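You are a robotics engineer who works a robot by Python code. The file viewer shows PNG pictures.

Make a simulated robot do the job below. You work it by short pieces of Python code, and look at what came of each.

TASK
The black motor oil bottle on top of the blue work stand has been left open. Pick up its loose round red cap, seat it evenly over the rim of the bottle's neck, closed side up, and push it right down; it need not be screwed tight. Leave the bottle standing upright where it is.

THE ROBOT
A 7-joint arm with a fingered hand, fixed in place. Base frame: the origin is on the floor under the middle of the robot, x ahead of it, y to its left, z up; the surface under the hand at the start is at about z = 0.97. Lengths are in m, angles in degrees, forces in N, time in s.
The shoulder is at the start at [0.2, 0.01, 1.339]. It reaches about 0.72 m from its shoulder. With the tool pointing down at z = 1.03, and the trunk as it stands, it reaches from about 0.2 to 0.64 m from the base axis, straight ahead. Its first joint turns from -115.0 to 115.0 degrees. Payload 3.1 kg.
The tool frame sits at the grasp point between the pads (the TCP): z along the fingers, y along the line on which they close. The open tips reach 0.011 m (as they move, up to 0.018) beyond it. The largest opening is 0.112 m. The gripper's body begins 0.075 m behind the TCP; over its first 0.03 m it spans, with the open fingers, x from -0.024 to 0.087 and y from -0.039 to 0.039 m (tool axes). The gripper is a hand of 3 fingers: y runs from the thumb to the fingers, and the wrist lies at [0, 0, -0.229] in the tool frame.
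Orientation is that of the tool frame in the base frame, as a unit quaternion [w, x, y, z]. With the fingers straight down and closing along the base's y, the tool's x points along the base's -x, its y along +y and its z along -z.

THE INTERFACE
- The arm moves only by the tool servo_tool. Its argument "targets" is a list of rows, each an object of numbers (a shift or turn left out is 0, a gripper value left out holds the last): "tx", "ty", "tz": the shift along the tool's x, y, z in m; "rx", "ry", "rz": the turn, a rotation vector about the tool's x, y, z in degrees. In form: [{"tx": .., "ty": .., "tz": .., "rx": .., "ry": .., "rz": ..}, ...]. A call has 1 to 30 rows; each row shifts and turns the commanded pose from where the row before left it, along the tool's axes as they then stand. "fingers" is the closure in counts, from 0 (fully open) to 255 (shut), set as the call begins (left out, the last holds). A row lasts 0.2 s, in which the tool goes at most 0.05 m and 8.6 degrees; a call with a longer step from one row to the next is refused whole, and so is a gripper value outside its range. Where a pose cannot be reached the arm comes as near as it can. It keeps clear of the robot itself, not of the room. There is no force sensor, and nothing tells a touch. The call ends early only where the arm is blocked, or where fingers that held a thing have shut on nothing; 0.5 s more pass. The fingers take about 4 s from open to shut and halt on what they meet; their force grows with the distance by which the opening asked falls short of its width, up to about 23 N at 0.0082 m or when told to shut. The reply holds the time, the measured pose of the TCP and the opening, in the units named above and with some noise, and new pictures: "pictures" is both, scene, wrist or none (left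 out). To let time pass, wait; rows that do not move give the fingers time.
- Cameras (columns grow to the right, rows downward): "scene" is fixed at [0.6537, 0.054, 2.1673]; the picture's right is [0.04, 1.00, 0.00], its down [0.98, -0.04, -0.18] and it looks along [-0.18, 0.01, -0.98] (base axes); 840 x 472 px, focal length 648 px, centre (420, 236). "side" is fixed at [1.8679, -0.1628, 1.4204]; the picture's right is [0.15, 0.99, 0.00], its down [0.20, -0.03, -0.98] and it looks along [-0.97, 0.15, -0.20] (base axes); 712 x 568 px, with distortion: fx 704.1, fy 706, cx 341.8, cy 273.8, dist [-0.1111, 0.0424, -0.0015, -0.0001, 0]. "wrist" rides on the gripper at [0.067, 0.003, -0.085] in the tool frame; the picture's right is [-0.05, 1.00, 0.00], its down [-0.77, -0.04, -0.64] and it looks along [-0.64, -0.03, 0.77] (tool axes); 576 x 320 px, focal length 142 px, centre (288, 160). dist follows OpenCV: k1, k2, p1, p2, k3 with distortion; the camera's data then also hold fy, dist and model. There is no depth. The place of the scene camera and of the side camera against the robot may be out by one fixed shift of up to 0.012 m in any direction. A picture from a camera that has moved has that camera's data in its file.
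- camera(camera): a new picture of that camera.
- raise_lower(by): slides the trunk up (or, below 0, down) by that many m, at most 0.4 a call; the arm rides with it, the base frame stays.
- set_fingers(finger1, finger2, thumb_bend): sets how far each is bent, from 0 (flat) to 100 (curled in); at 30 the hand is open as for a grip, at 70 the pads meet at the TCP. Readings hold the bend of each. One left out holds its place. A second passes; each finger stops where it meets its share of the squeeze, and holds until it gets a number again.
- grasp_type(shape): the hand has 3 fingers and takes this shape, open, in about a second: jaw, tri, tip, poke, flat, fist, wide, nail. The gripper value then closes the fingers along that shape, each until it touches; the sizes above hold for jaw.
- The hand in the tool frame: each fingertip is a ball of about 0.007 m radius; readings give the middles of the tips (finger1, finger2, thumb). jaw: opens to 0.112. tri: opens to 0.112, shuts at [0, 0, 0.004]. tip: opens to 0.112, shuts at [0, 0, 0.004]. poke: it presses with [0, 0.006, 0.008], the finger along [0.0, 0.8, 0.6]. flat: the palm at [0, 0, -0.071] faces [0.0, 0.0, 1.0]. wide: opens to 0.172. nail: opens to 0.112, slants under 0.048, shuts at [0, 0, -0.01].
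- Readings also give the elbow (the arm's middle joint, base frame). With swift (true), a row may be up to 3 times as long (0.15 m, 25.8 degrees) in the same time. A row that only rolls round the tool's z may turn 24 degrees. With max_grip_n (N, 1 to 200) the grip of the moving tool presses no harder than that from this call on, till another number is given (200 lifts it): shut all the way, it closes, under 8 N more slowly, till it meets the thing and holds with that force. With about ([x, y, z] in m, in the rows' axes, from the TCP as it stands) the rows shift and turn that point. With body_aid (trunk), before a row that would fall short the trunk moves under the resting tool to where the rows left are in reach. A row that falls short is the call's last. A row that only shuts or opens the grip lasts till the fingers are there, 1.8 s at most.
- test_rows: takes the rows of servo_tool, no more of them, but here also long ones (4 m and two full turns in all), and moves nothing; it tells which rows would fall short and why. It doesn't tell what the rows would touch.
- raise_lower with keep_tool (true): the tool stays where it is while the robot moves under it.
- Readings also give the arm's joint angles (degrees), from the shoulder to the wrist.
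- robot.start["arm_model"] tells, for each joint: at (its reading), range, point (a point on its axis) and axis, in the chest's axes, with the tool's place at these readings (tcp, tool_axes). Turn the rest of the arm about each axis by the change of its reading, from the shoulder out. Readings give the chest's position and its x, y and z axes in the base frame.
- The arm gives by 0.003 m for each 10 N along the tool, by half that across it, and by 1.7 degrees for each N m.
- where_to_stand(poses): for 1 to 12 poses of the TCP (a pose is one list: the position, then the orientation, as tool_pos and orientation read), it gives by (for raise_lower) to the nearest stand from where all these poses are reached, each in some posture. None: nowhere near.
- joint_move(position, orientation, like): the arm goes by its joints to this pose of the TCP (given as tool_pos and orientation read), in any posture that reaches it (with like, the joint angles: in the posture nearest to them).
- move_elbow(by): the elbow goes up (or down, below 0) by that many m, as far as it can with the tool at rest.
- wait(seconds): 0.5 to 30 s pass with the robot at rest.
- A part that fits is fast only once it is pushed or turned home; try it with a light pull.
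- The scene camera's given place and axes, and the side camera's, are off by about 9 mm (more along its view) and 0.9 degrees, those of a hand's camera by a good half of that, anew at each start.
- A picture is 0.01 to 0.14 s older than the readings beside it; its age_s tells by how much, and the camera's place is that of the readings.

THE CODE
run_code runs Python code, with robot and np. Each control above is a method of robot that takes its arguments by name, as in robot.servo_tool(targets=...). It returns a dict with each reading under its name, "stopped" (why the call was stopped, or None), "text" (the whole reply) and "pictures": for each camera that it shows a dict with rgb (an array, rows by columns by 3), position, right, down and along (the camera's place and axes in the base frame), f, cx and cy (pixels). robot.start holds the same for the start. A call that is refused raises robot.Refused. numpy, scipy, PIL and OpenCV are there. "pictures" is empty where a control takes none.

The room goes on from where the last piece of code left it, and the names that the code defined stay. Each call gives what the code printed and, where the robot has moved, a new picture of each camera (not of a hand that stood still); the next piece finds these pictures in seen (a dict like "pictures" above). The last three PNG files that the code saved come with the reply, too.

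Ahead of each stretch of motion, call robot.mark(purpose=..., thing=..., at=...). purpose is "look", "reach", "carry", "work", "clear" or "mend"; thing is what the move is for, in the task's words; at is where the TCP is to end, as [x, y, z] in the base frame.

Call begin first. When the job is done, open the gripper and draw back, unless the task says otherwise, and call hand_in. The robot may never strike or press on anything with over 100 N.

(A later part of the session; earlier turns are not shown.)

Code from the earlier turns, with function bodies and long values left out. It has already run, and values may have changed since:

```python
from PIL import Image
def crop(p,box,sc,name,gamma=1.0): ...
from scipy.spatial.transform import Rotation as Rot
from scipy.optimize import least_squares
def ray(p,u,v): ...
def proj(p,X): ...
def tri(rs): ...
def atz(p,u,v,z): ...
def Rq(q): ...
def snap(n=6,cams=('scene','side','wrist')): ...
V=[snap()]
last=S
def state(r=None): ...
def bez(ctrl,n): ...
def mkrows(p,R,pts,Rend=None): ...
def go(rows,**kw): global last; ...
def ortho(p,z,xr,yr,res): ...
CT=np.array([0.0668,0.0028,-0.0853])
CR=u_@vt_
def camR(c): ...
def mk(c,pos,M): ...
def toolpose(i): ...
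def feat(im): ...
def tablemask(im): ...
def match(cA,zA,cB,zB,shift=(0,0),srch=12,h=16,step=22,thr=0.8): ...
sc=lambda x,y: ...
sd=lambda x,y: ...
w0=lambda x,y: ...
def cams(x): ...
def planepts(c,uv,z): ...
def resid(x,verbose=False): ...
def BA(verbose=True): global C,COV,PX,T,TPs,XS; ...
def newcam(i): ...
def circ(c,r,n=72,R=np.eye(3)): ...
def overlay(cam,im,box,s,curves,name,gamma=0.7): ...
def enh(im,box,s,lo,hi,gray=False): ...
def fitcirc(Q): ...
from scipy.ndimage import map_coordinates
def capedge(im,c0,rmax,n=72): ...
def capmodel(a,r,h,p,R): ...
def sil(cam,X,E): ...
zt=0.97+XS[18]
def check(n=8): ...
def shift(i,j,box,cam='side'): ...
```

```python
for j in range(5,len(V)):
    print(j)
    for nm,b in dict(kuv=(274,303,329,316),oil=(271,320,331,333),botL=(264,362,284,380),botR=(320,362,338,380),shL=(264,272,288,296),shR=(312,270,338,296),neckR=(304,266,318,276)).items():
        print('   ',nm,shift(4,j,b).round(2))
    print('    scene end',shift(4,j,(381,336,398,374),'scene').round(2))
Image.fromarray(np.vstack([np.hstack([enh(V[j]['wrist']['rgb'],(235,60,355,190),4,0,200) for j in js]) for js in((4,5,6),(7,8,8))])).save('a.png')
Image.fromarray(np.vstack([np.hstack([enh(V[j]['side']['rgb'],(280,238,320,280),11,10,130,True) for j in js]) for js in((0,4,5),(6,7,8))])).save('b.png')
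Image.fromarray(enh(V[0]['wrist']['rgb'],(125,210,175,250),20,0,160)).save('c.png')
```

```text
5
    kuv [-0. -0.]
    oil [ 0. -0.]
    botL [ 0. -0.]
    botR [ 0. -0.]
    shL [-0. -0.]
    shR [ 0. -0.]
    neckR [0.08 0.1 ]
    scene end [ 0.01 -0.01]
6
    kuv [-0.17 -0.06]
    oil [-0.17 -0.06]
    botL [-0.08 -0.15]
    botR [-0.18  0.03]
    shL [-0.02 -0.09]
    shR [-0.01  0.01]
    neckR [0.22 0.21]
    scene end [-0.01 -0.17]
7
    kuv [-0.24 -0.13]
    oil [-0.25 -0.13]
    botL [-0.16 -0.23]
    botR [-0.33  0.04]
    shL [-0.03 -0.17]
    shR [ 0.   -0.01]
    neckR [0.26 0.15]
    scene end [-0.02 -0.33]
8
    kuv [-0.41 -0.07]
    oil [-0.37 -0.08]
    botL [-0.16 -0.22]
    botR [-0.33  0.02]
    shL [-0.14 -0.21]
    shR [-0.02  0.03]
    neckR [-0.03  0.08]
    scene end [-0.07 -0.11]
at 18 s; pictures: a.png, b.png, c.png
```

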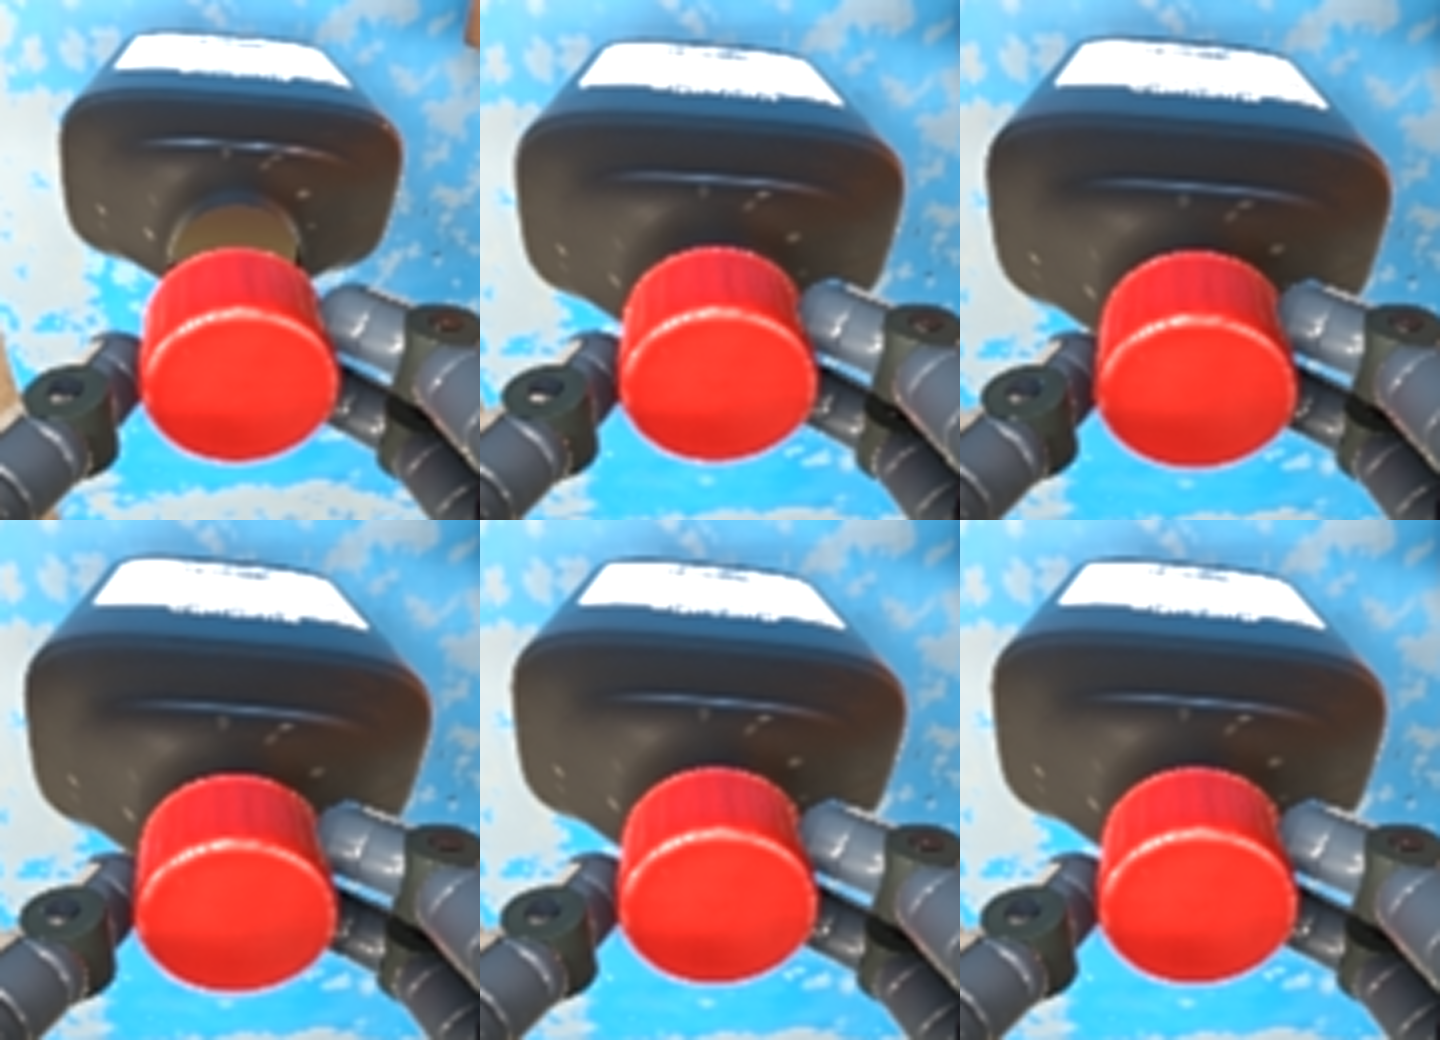

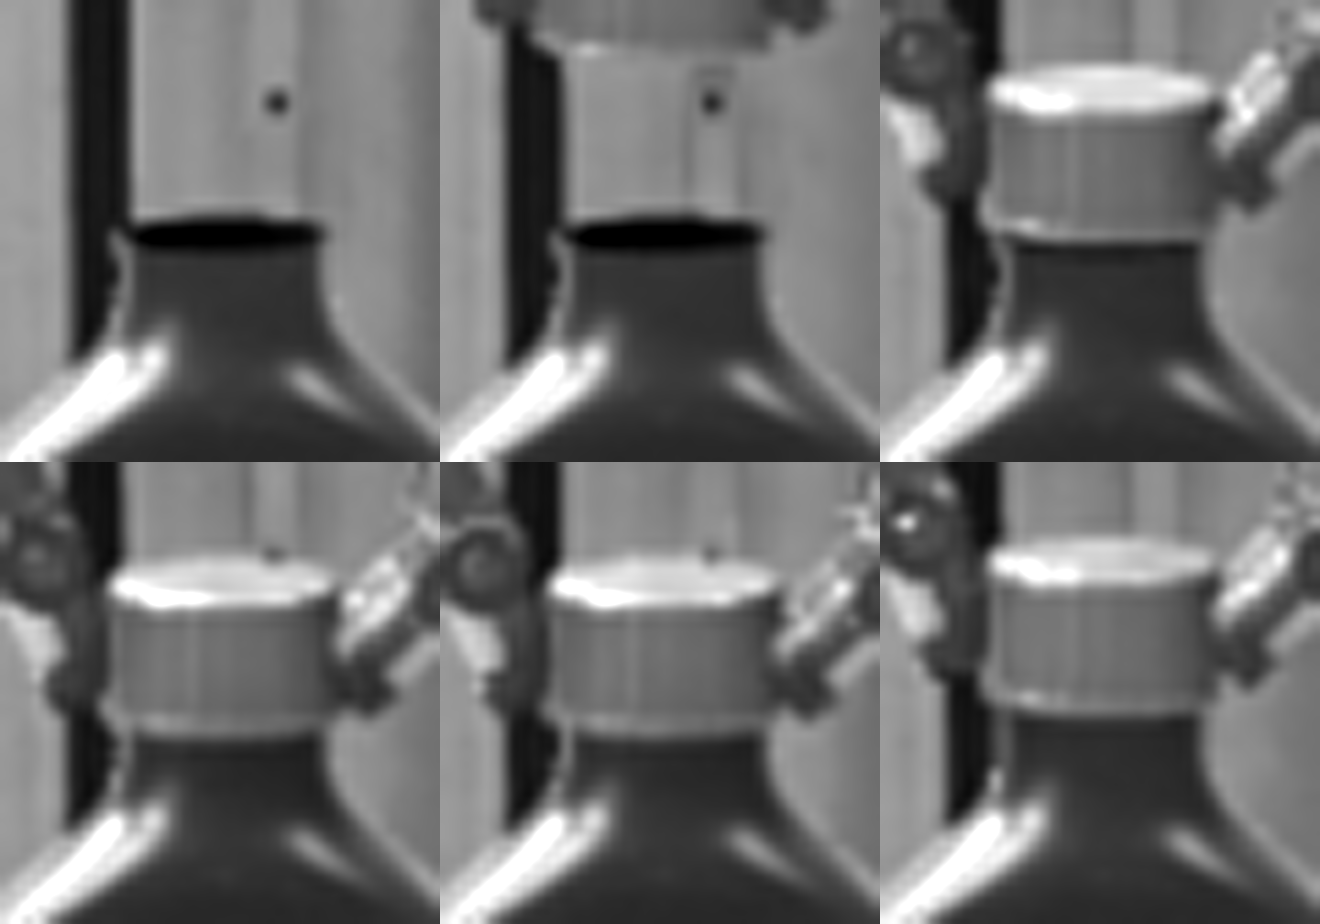

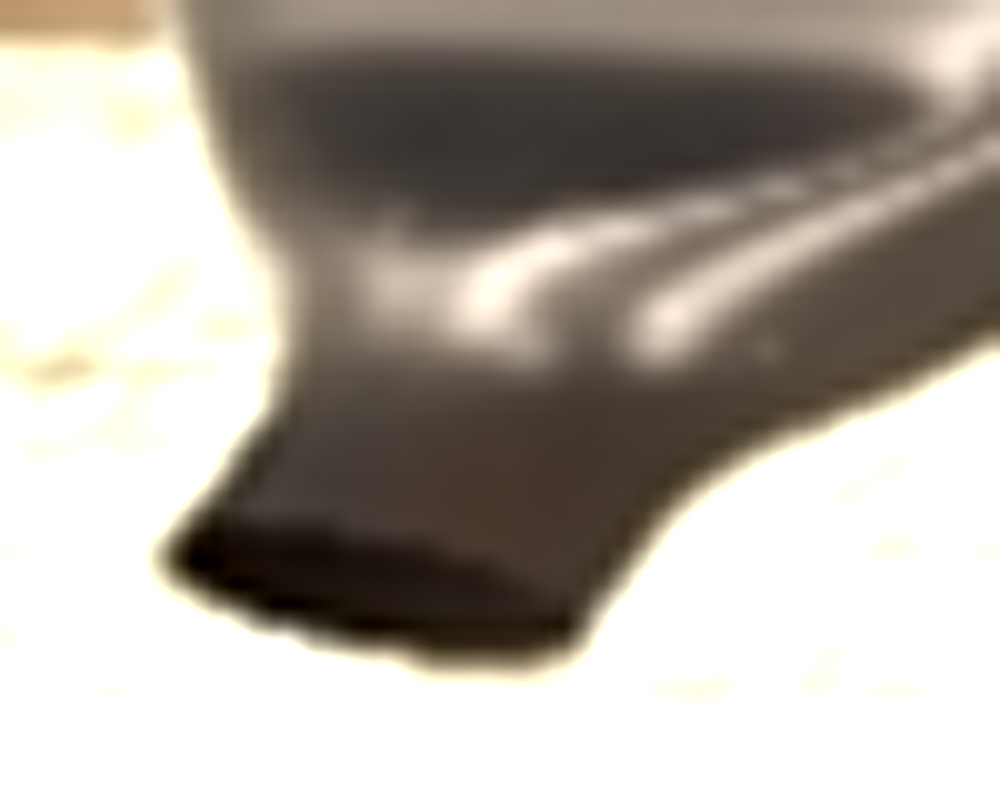

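```python
WC=mk(V[0]['wrist'],CT+XS[12:15],Rot.from_rotvec(XS[15:18]).as_matrix()@CR)
def edges(im,a,r,h):
    f=im[...,0]-(im[...,1]+im[...,2])/2; g=im[...,1]
    M=capmodel(a,r,h,np.zeros(3),np.eye(3));c0=proj(WC,M.mean(0))[0];out=[]
    for t in np.linspace(0,2*np.pi,90,endpoint=False):
        rr=np.arange(19,33,0.05);u=c0[0]+rr*np.cos(t);w=c0[1]+rr*np.sin(t)
        k0=np.abs(sil(WC,M,np.stack([u,w],1))).argmin();rr=rr[k0]+np.arange(-3.5,3.51,0.05);u=c0[0]+rr*np.cos(t);w=c0[1]+rr*np.sin(t)
        q=map_coordinates(f,[w-.5,u-.5],order=1);mid=(q[:20].mean()+q[-20:].mean())/2;k=np.where(q>mid)[0].max();out.append((u[k],w[k]))
    Rc=Rot.from_rotvec([a[3],a[4],0]).as_matrix();hl=[]
    for t in np.radians(np.linspace(-65,65,27)):
        rr=np.linspace(r-0.004,r+0.002,120);U=proj(WC,np.stack([rr*np.cos(t),rr*np.sin(t),0*rr],1)@Rc.T+a[:3])
        q=map_coordinates(g,[U[:,1]-.5,U[:,0]-.5],order=1);ww=np.clip(q-(q.max()+max(q[0],q[-1]))/2,0,None)
        if ww.sum()>0: hl.append((U*ww[:,None]).sum(0)/ww.sum())
    return np.array(out),np.array(hl)
def capres(a,r,h,rh,Eo,Eh):
    Rc=Rot.from_rotvec([a[3],a[4],0]).as_matrix()
    return np.r_[sil(WC,capmodel(a,r,h,np.zeros(3),np.eye(3)),Eo),sil(WC,circ([0,0,0.0003],rh,120)@Rc.T+a[:3],Eh)]
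Eo,Eh=edges(V[2]['wrist']['rgb'],np.array([0.001,-0.0019,-0.006,0,0]),0.019,0.0215)
zb=T[2][0][2]-zt
s=least_squares(lambda b:capres(np.r_[b[:2],zb-b[3],0,0],b[2],b[3],b[4],Eo,Eh),[0,0,0.019,0.0215,0.018],x_scale=.001,loss='soft_l1',f_scale=.3);print(s.x,s.fun.std())
rc,hc,rh=s.x[2:]
def capfit(i):
    a=np.array([0.001,-0.001,-0.007,0,0])
    for it in range(2):
        Eo,Eh=edges(V[i]['wrist']['rgb'],a,rc,hc)
        s=least_squares(lambda a:capres(a,rc,hc,rh,Eo,Eh),a,x_scale=[.001]*3+[.03]*2,loss='soft_l1',f_scale=.3);a=s.x
    return a,s.fun.std()
def refpose(i):
    p,R=toolpose(i);v=V[i];m=match(C['scene'],zt,newcam(i),zt,srch=6);X=planepts(C['scene'],m[:,0],zt)
    def cam(e):
        R2=Rot.from_rotvec(e[3:]).as_matrix()@R;p2=p+e[:3]
        return mk(v['wrist'],p2+R2@WC['position'],R2@camR(WC)),p2,R2
    s=least_squares(lambda e:np.r_[(proj(cam(e)[0],X)-m[:,1]).ravel()/.3,e[:3]/.0006,e[3:]/.002],np.zeros(6),x_scale=.001,loss='soft_l1')
    return cam(s.x)
def report(i):
    a,sd_=capfit(i);c,p,R=refpose(i);M=capmodel(a,rc,hc,p,R);ax=M[:120].mean(0)-M[240:].mean(0);ax/=np.linalg.norm(ax)
    print(i,'tool',p,'in tool',a[:3],np.degrees(a[3:]).round(1),round(sd_,2),'bottom',M[240:].mean(0),'lean x,y',np.degrees(ax[:2]).round(1))
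for i in range(2,len(V)): report(i)
```

```text
[ 0.0013 -0.0019  0.0188  0.0231  0.0176] 0.8012098712004041
2 tool [ 0.512  -0.0977  0.9846] in tool [ 0.0014 -0.0018 -0.0078] [-0.2  0.2] 0.69 bottom [ 0.5105 -0.0995  0.9693] lean x,y [ 0.2 -0.1]
3 tool [ 0.5117 -0.0994  0.9854] in tool [ 0.0011 -0.0016 -0.0069] [-0.5  0.2] 0.31 bottom [ 0.5106 -0.1009  0.9692] lean x,y [ 0.2 -0.4]
4 tool [ 0.6456 -0.0359  1.226 ] in tool [ 0.0014 -0.0006 -0.0079] [ 1.  -0.1] 0.46 bottom [ 0.6443 -0.0369  1.2108] lean x,y [-0.2  1.1]
5 tool [ 0.6459 -0.0347  1.1974] in tool [ 0.0016 -0.0009 -0.0079] [0.7 0.2] 0.47 bottom [ 0.6443 -0.0359  1.1823] lean x,y [0.2 0.8]
6 tool [ 0.6453 -0.0344  1.1899] in tool [ 0.0015 -0.0013 -0.0098] [0.1 0.8] 0.63 bottom [ 0.6437 -0.0358  1.1766] lean x,y [0.3 0.2]
7 tool [ 0.6452 -0.034   1.189 ] in tool [ 0.0013 -0.0014 -0.0109] [0.1 0.9] 0.5 bottom [ 0.6436 -0.0356  1.1767] lean x,y [0.2 0.3]
8 tool [ 0.6456 -0.0345  1.195 ] in tool [ 0.0018 -0.0009 -0.0086] [0.9 0.1] 0.43 bottom [ 0.6438 -0.0359  1.1805] lean x,y [0.1 1.1]
at 18 s; pictures: none, as the robot has not moved
```

```python
robot.mark(purpose='mend',thing='red cap',at=[0.6463,-0.0345,1.191])
go([dict(tz=-0.003),dict(tz=-0.005,rx=-0.3,tx=-0.0003),dict(tz=-0.003,rx=-0.4,tx=-0.0003),dict(tz=0.003,rx=-0.2),dict(tz=0.004),dict(tz=0.003),dict(tz=0.002),dict(tz=0.0015),dict(tz=0.001)])
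def look():
    V.append(snap(8));V[-1]['r']=last;j=len(V)-1;report(j)
    print('label',shift(8,j,(272,300,332,335)),'cap',shift(6,j,(293,245,308,266)),'hand',shift(6,j,(284,186,316,210)))
    Image.fromarray(np.hstack([enh(V[k]['side']['rgb'],(280,238,320,280),11,10,150) for k in (6,j-1,j)])).save('b.png')
look()
for j in (5,7,8): print(j,'hand',shift(6,j,(284,186,316,210)))
```

```text
t: 20.3
tool_pos: [0.6462, -0.0346, 1.1911]
orientation: [-0.001, 0.0, 1.0, 0.006]
opening: 0.0329
shape: jaw
bend: [60.0, 61.0, 57.0]
fingertips: [[0.0098, 0.0209, 0.004], [-0.0096, 0.0195, 0.0037], [-0.0001, -0.0247, 0.0028]]
joint angles: [12.1, -11.0, 59.3, 46.3, 0.7, 74.5, -91.4]
elbow: [0.4146, -0.0324, 1.4522]
joints allow a turn about the tool's z of: [270.0, -80.0]
trunk travel left (down, up): [-0.936, 0.054]
chest position: [0.0023, 0.0, 1.359]
chest axes: [[1.0, -0.0001, -0.0021], [0.0001, 1.0, -0.0005], [0.0021, 0.0005, 1.0]]
9 tool [ 0.6463 -0.0348  1.1913] in tool [ 0.0018 -0.001  -0.0089] [0.8 0.5] 0.48 bottom [ 0.6442 -0.0359  1.1771] lean x,y [0.6 0.1]
label [0.0019 0.0527] cap [-0.2439 -0.0126] hand [-1.0459 -0.4754]
5 hand [-0.1177 -4.0741]
7 hand [0.246  0.4397]
8 hand [-0.1528 -2.7667]
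at 20 s; pictures: scene, wrist, side, b.png
```

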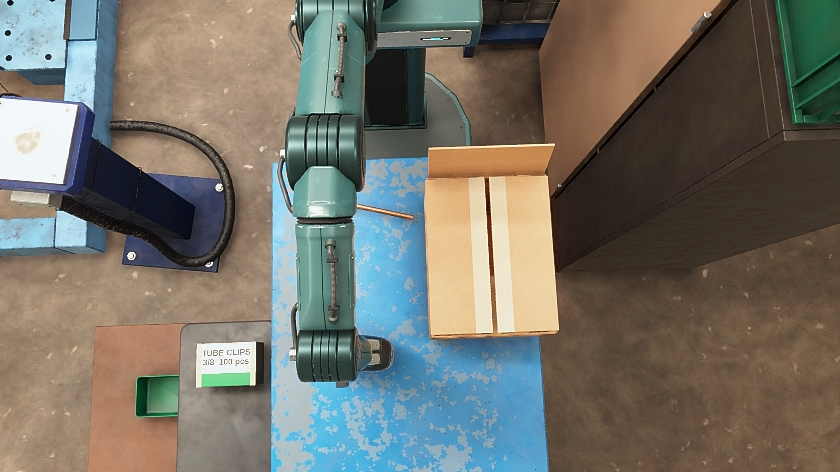

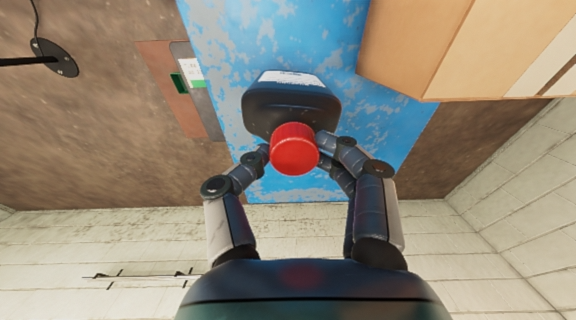

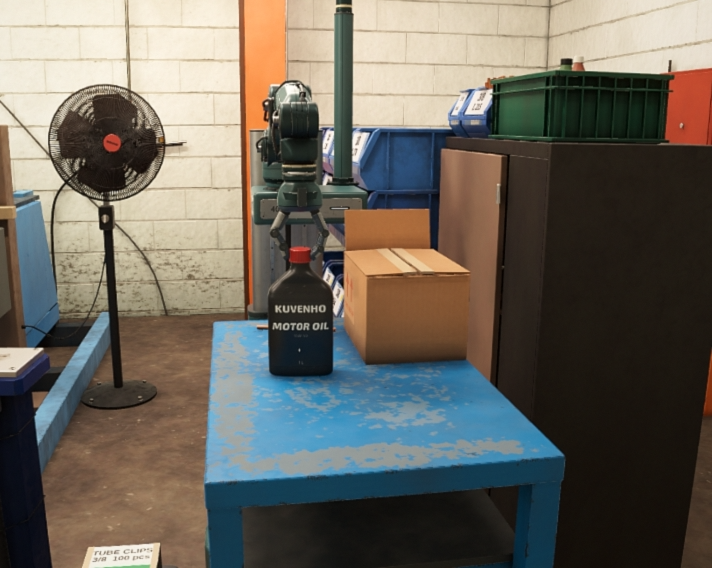

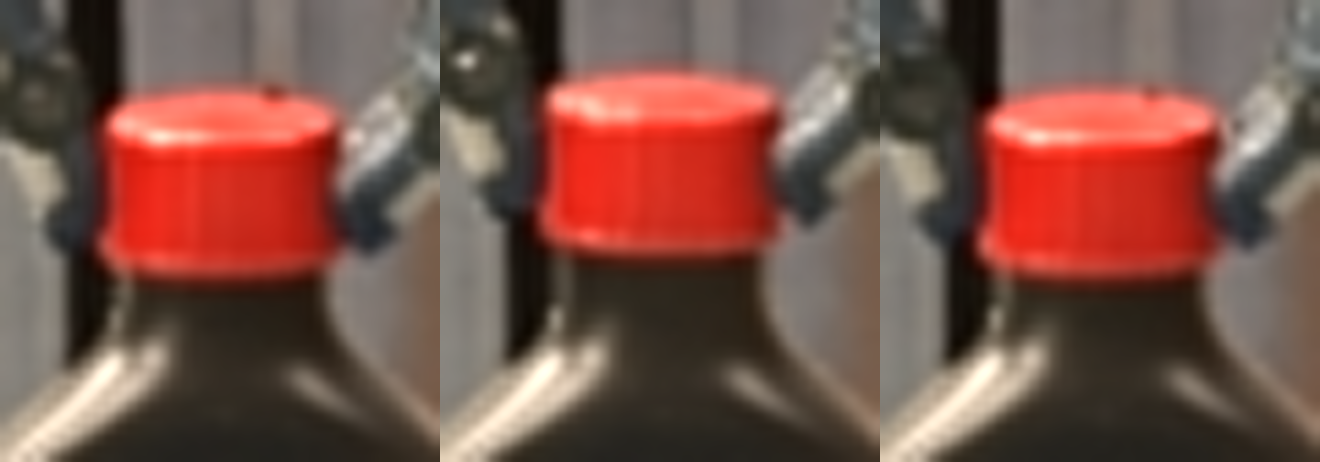

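```python
robot.mark(purpose='work',thing='red cap',at=[0.6465,-0.0346,1.188])
_,p,R=refpose(len(V)-1)
def wrows(steps,R): 
    out=[]
    for d in steps:
        d=R.T@np.array(d);out.append(dict(tx=float(d[0]),ty=float(d[1]),tz=float(d[2])))
    return out
Rp=R.copy();dirn=np.array([0.065,-0.03,-1.0])
go(wrows([dirn*s for s in (0.002,0.003,0.003,0.003,0.003,0.002,0.002,0,0)],Rp))
look()
```

```text
t: 22.1
tool_pos: [0.6454, -0.0344, 1.1882]
orientation: [0.007, -0.002, 1.0, 0.005]
opening: 0.0345
shape: jaw
bend: [61.0, 61.0, 56.0]
fingertips: [[0.0102, 0.0213, 0.0027], [-0.0102, 0.0199, 0.0032], [-0.0001, -0.0247, 0.0022]]
joint angles: [12.0, -10.8, 60.3, 45.8, 0.7, 73.3, -91.5]
elbow: [0.416, -0.0319, 1.4461]
joints allow a turn about the tool's z of: [270.0, -80.0]
trunk travel left (down, up): [-0.936, 0.054]
chest position: [-0.002, 0.0013, 1.359]
chest axes: [[1.0, 0.0, 0.0021], [0.0, 1.0, -0.0009], [-0.0021, 0.0009, 1.0]]
10 tool [ 0.6452 -0.0346  1.188 ] in tool [ 0.0013 -0.001  -0.0116] [0.7 1.1] 0.48 bottom [ 0.6436 -0.0358  1.1765] lean x,y [0.2 0.1]
label [0.0367 0.0301] cap [-0.1775  0.0297] hand [-0.9397  1.0263]
at 22 s; pictures: scene, wrist, side, b.png
```

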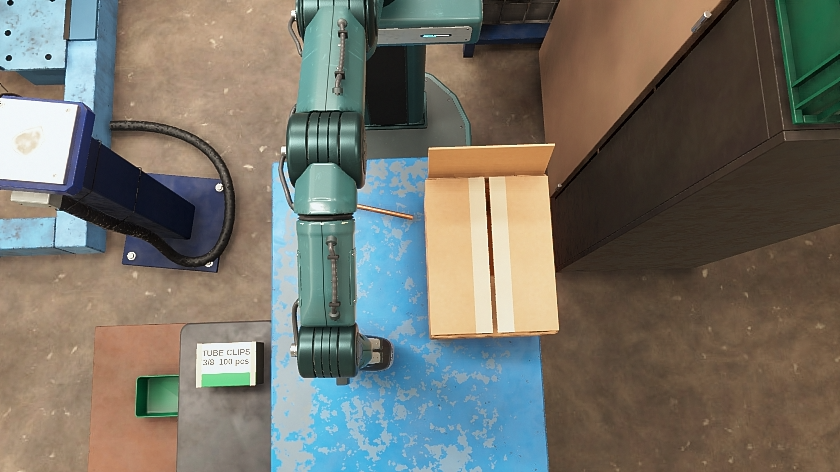

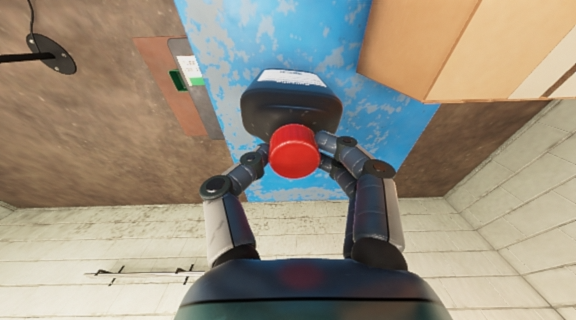

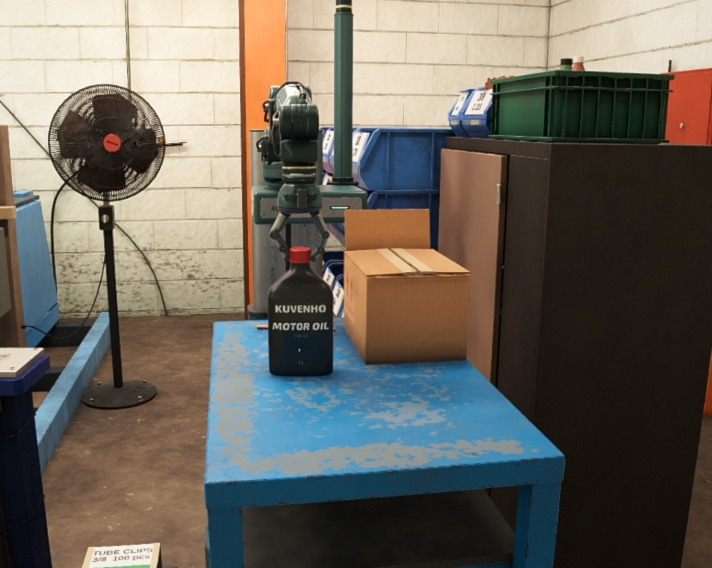

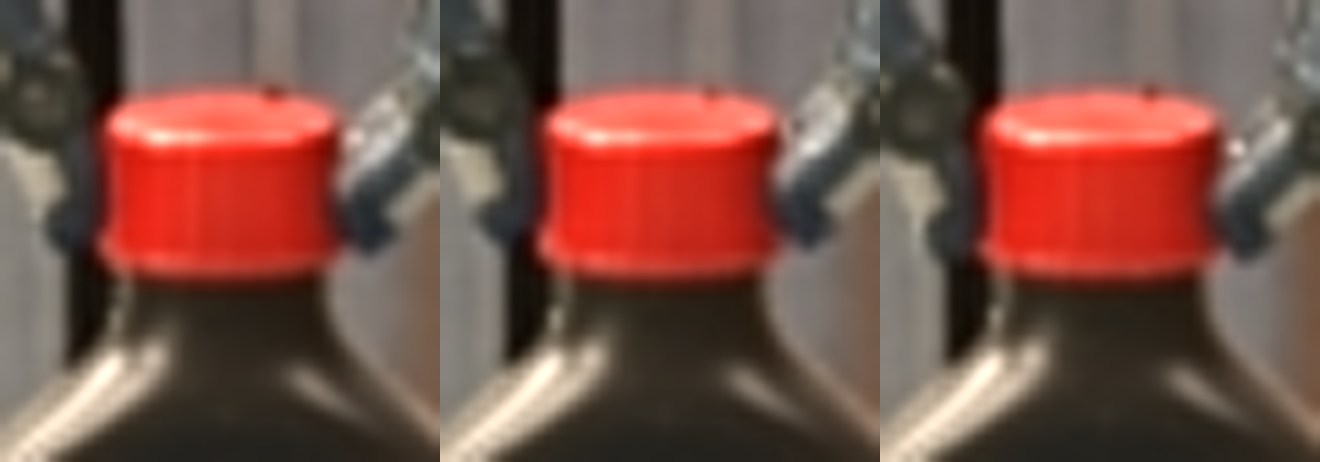

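```python
robot.mark(purpose='work',thing='red cap',at=[0.6463,-0.0347,1.192])
go(wrows([-dirn*s for s in (0.003,0.004,0.004,0.003,0.002,0.0012,0.0008)]+[[0,0,0.0005]]*2,Rp))
look()
```

```text
t: 24.1
tool_pos: [0.6453, -0.035, 1.1928]
orientation: [-0.002, 0.0, 1.0, 0.006]
opening: 0.0335
shape: jaw
bend: [60.0, 61.0, 57.0]
fingertips: [[0.0102, 0.0213, 0.0042], [-0.0111, 0.0195, 0.0043], [-0.0004, -0.0257, 0.0027]]
joint angles: [12.1, -10.9, 59.0, 46.7, 0.8, 74.3, -91.4]
elbow: [0.4165, -0.0321, 1.4476]
joints allow a turn about the tool's z of: [270.0, -80.0]
trunk travel left (down, up): [-0.936, 0.054]
chest position: [0.0034, 0.0008, 1.3583]
chest axes: [[1.0, 0.0, -0.0023], [0.0, 1.0, -0.0006], [0.0023, 0.0006, 1.0]]
11 tool [ 0.646  -0.0345  1.1913] in tool [ 0.0018 -0.0009 -0.0089] [0.7 0.4] 0.48 bottom [ 0.644  -0.0355  1.1771] lean x,y [0.5 0.1]
label [0.114  0.0255] cap [ 0.0092 -0.0516] hand [-0.8927 -0.5045]
at 24 s; pictures: scene, wrist, side, b.png
```

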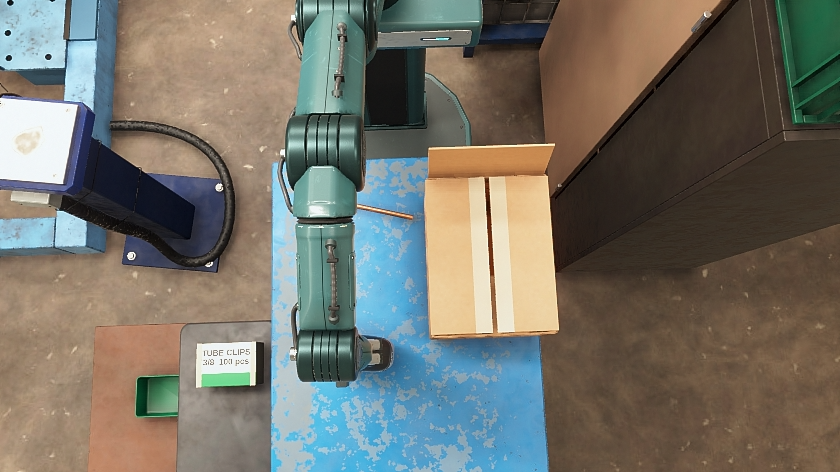

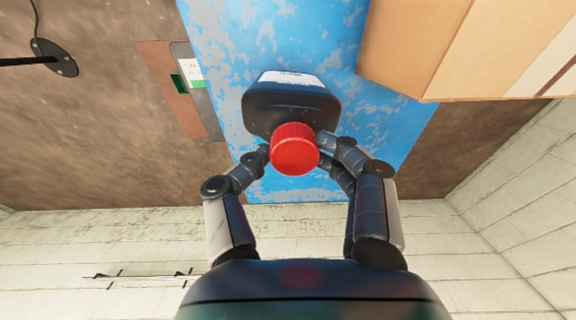

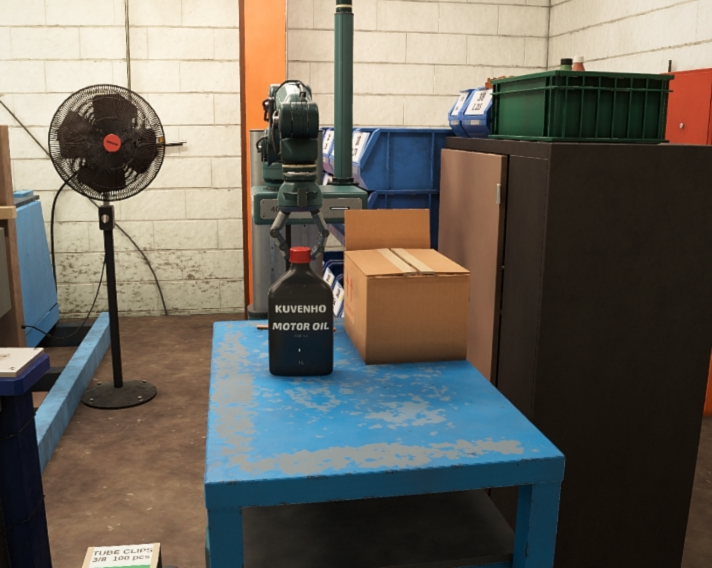

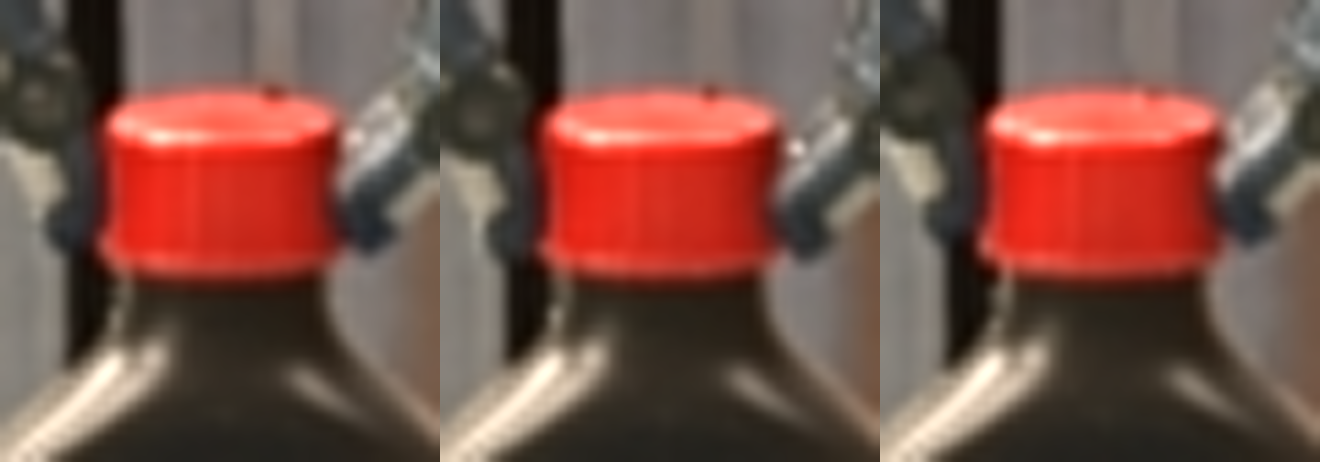

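```python
robot.mark(purpose='clear',thing='red cap',at=[0.6463,-0.0347,1.192])
go([dict(tz=0)]*3,fingers=110)
look()
for j in (9,10,11,12):
    print(j,[ (nm,shift(8,j,b).round(2)) for nm,b in dict(botL=(264,362,284,380),botR=(320,362,338,380),shL=(264,276,288,296),shR=(312,276,338,296)).items()])
```

```text
t: 25.8
tool_pos: [0.6456, -0.0351, 1.1929]
orientation: [-0.002, 0.0, 1.0, 0.005]
opening: 0.0617
shape: jaw
bend: [48.0, 48.0, 48.0]
fingertips: [[0.0106, 0.0386, 0.0035], [-0.0094, 0.0369, 0.0035], [-0.0006, -0.039, 0.0032]]
joint angles: [12.1, -11.0, 58.9, 46.8, 0.7, 74.3, -91.4]
elbow: [0.4177, -0.0352, 1.4504]
joints allow a turn about the tool's z of: [270.0, -80.0]
trunk travel left (down, up): [-0.936, 0.054]
chest position: [0.0034, 0.001, 1.3583]
chest axes: [[1.0, 0.0, -0.0023], [0.0, 1.0, -0.0008], [0.0023, 0.0008, 1.0]]
12 tool [ 0.6461 -0.0342  1.1921] in tool [ 0.002  -0.0012 -0.0085] [-0.2  0.6] 0.49 bottom [ 0.6438 -0.0352  1.1775] lean x,y [ 0.7 -0.8]
label [0.0576 0.0298] cap [-0.2021 -0.0505] hand [-0.884 -0.98 ]
9 [('botL', array([0.01, 0.02])), ('botR', array([-0.  ,  0.02])), ('shL', array([-0.02,  0.09])), ('shR', array([-0., -0.]))]
10 [('botL', array([0.01, 0.  ])), ('botR', array([-0.01,  0.04])), ('shL', array([0.05, 0.07])), ('shR', array([ 0.  , -0.01]))]
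11 [('botL', array([ 0.08, -0.  ])), ('botR', array([0.13, 0.01])), ('shL', array([0.12, 0.09])), ('shR', array([ 0.03, -0.07]))]
12 [('botL', array([0.07, 0.03])), ('botR', array([0.11, 0.01])), ('shL', array([0.1 , 0.05])), ('shR', array([ 0.03, -0.07]))]
at 26 s; pictures: scene, wrist, side, b.png
```

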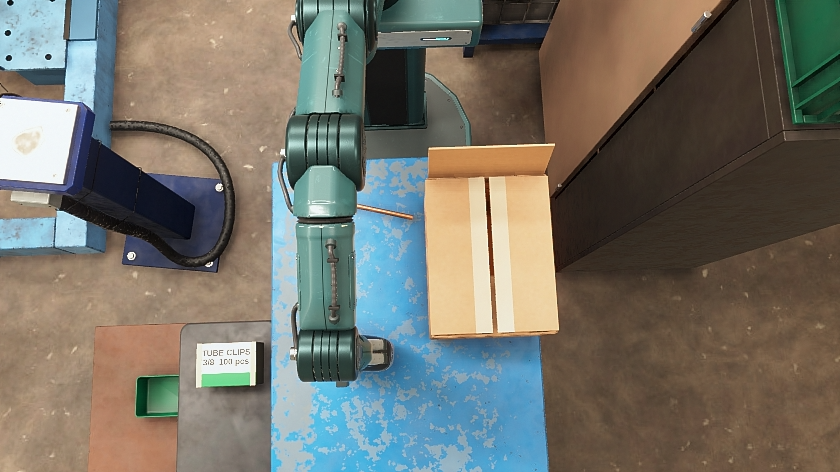

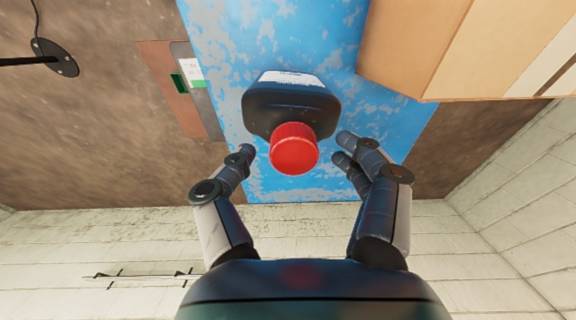

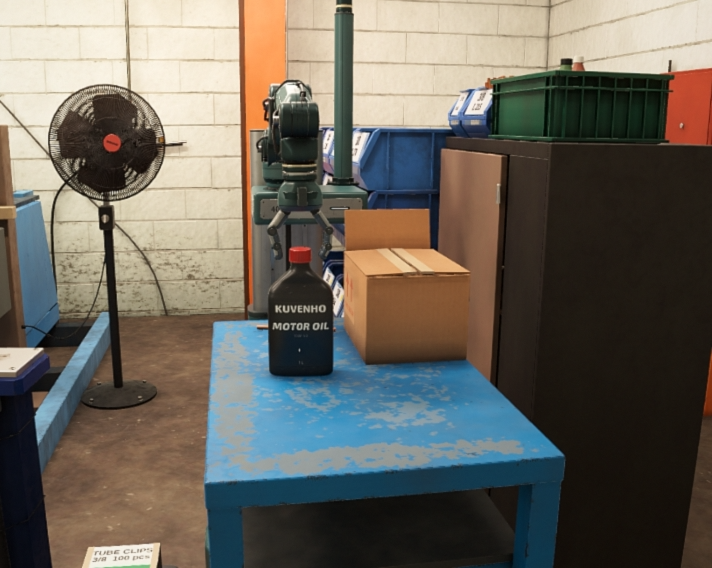

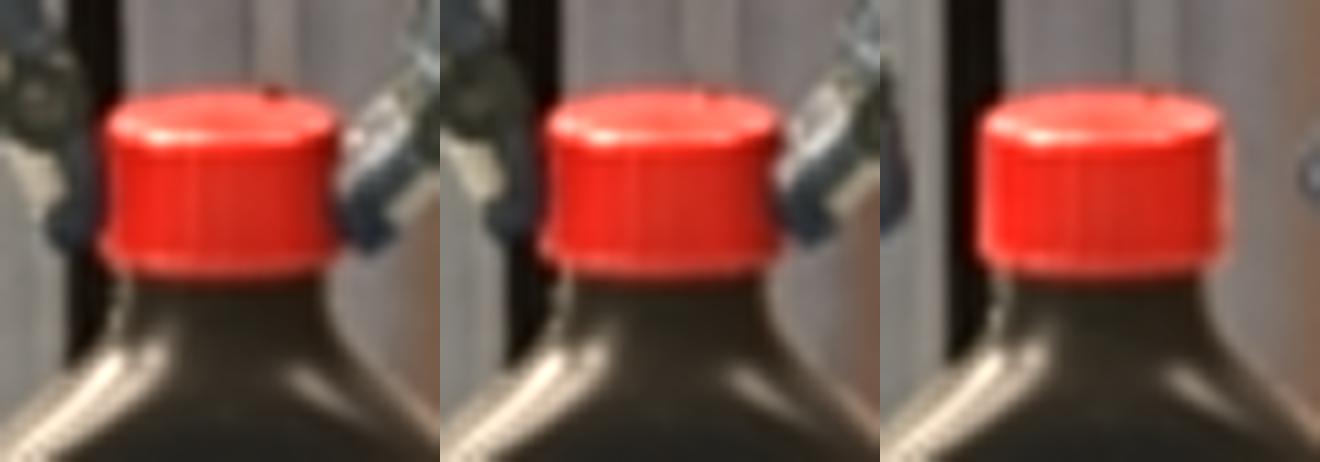

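```python
_,p,R=refpose(len(V)-1)
tgt=np.array([0.55,-0.035,1.29])
rows=mkrows(p,R,bez([p,[p[0],p[1],1.25],[0.62,-0.035,1.28],tgt],8))
t=robot.test_rows(targets=rows)['text'];print(t)
if t.startswith('every'):
    robot.mark(purpose='clear',thing='motor oil bottle',at=tgt.tolist())
    go(rows,fingers=0)
    V.append(snap(8));V[-1]['r']=last;j=len(V)-1;v=V[-1]
    print('label',shift(0,j,(272,300,332,335)),'cap',shift(12,j,(293,245,308,266)))
    n=PX['neck']
    overlay(C['scene'],v['scene']['rgb'],(310,325,400,382),11,[(circ(n+[0,0,0.019],0.0188),(0,255,0))],'a.png')
    crop(v['side'],(250,230,350,385),6,'b.png',0.8)
```

```text
every row is in reach
fingertips at the last pose, as now bent (base frame): [[0.54, 0.002, 1.287], [0.56, 0.002, 1.287], [0.55, -0.075, 1.286]]
t: 27.8
tool_pos: [0.5499, -0.035, 1.2896]
orientation: [0.0, 0.0, 1.0, 0.005]
opening: 0.1113
shape: jaw
bend: [30.0, 30.0, 30.0]
fingertips: [[0.01, 0.0634, 0.0042], [-0.01, 0.0632, 0.0037], [-0.0009, -0.0641, 0.0042]]
joint angles: [19.2, -20.3, 24.8, 83.3, 0.7, 71.8, -89.2]
elbow: [0.3209, -0.0409, 1.5603]
joints allow a turn about the tool's z of: [270.0, -90.0]
trunk travel left (down, up): [-0.936, 0.054]
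chest position: [0.0011, 0.0005, 1.3583]
chest axes: [[1.0, 0.0, -0.0016], [0.0, 1.0, -0.0007], [0.0016, 0.0007, 1.0]]
label [-0.3341 -0.0458] cap [0.0099 0.0223]
at 28 s; pictures: scene, wrist, side, a.png, b.png
```

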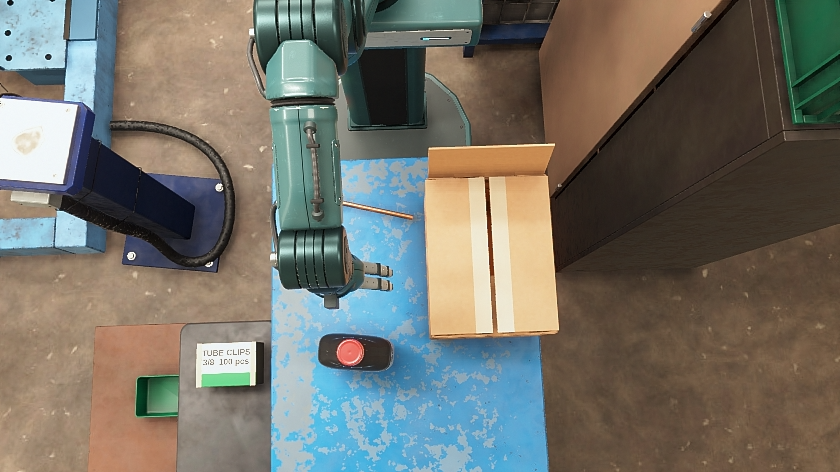

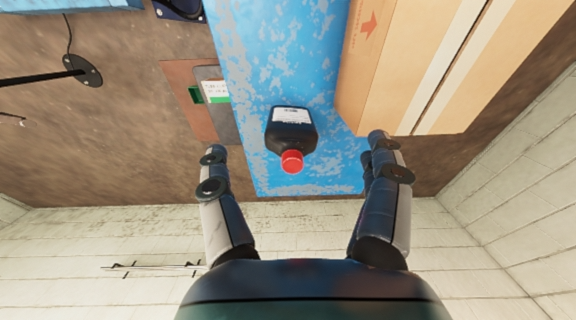

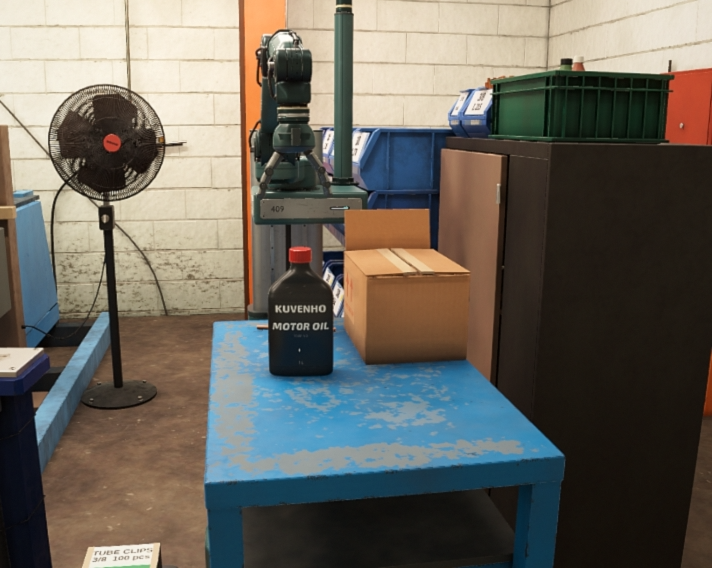

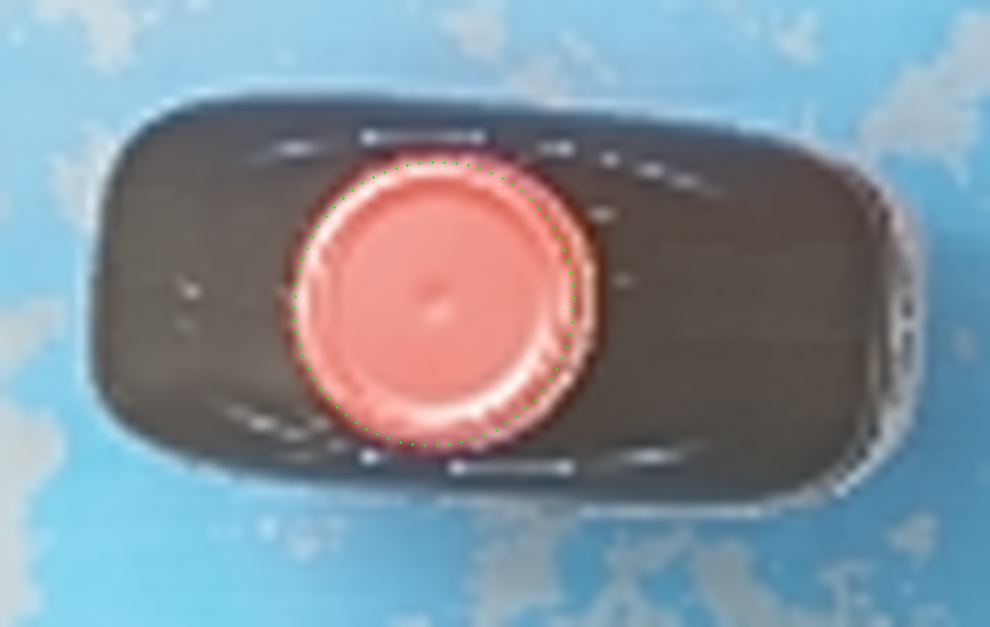

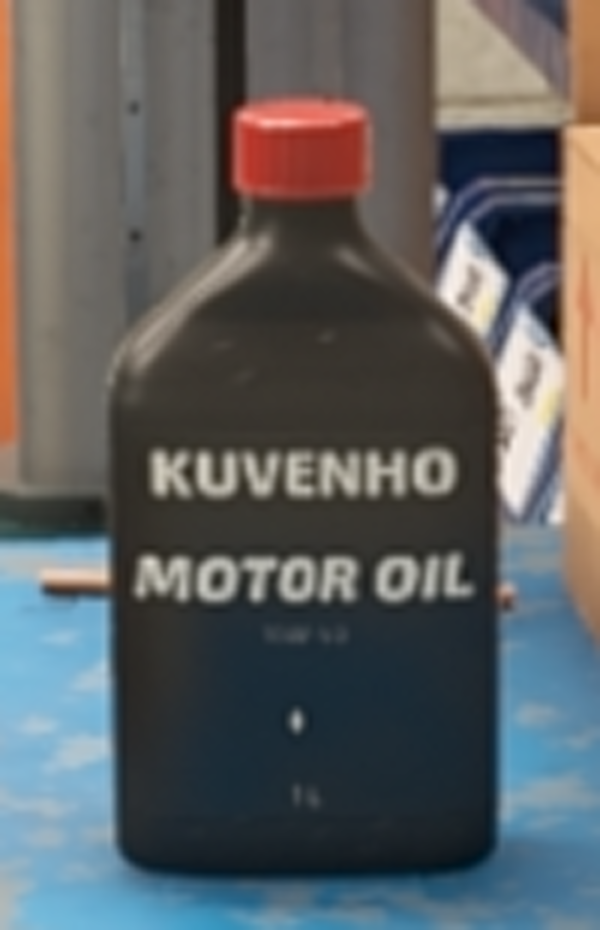

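Request:
hand_in()

```text
Handed in.
```

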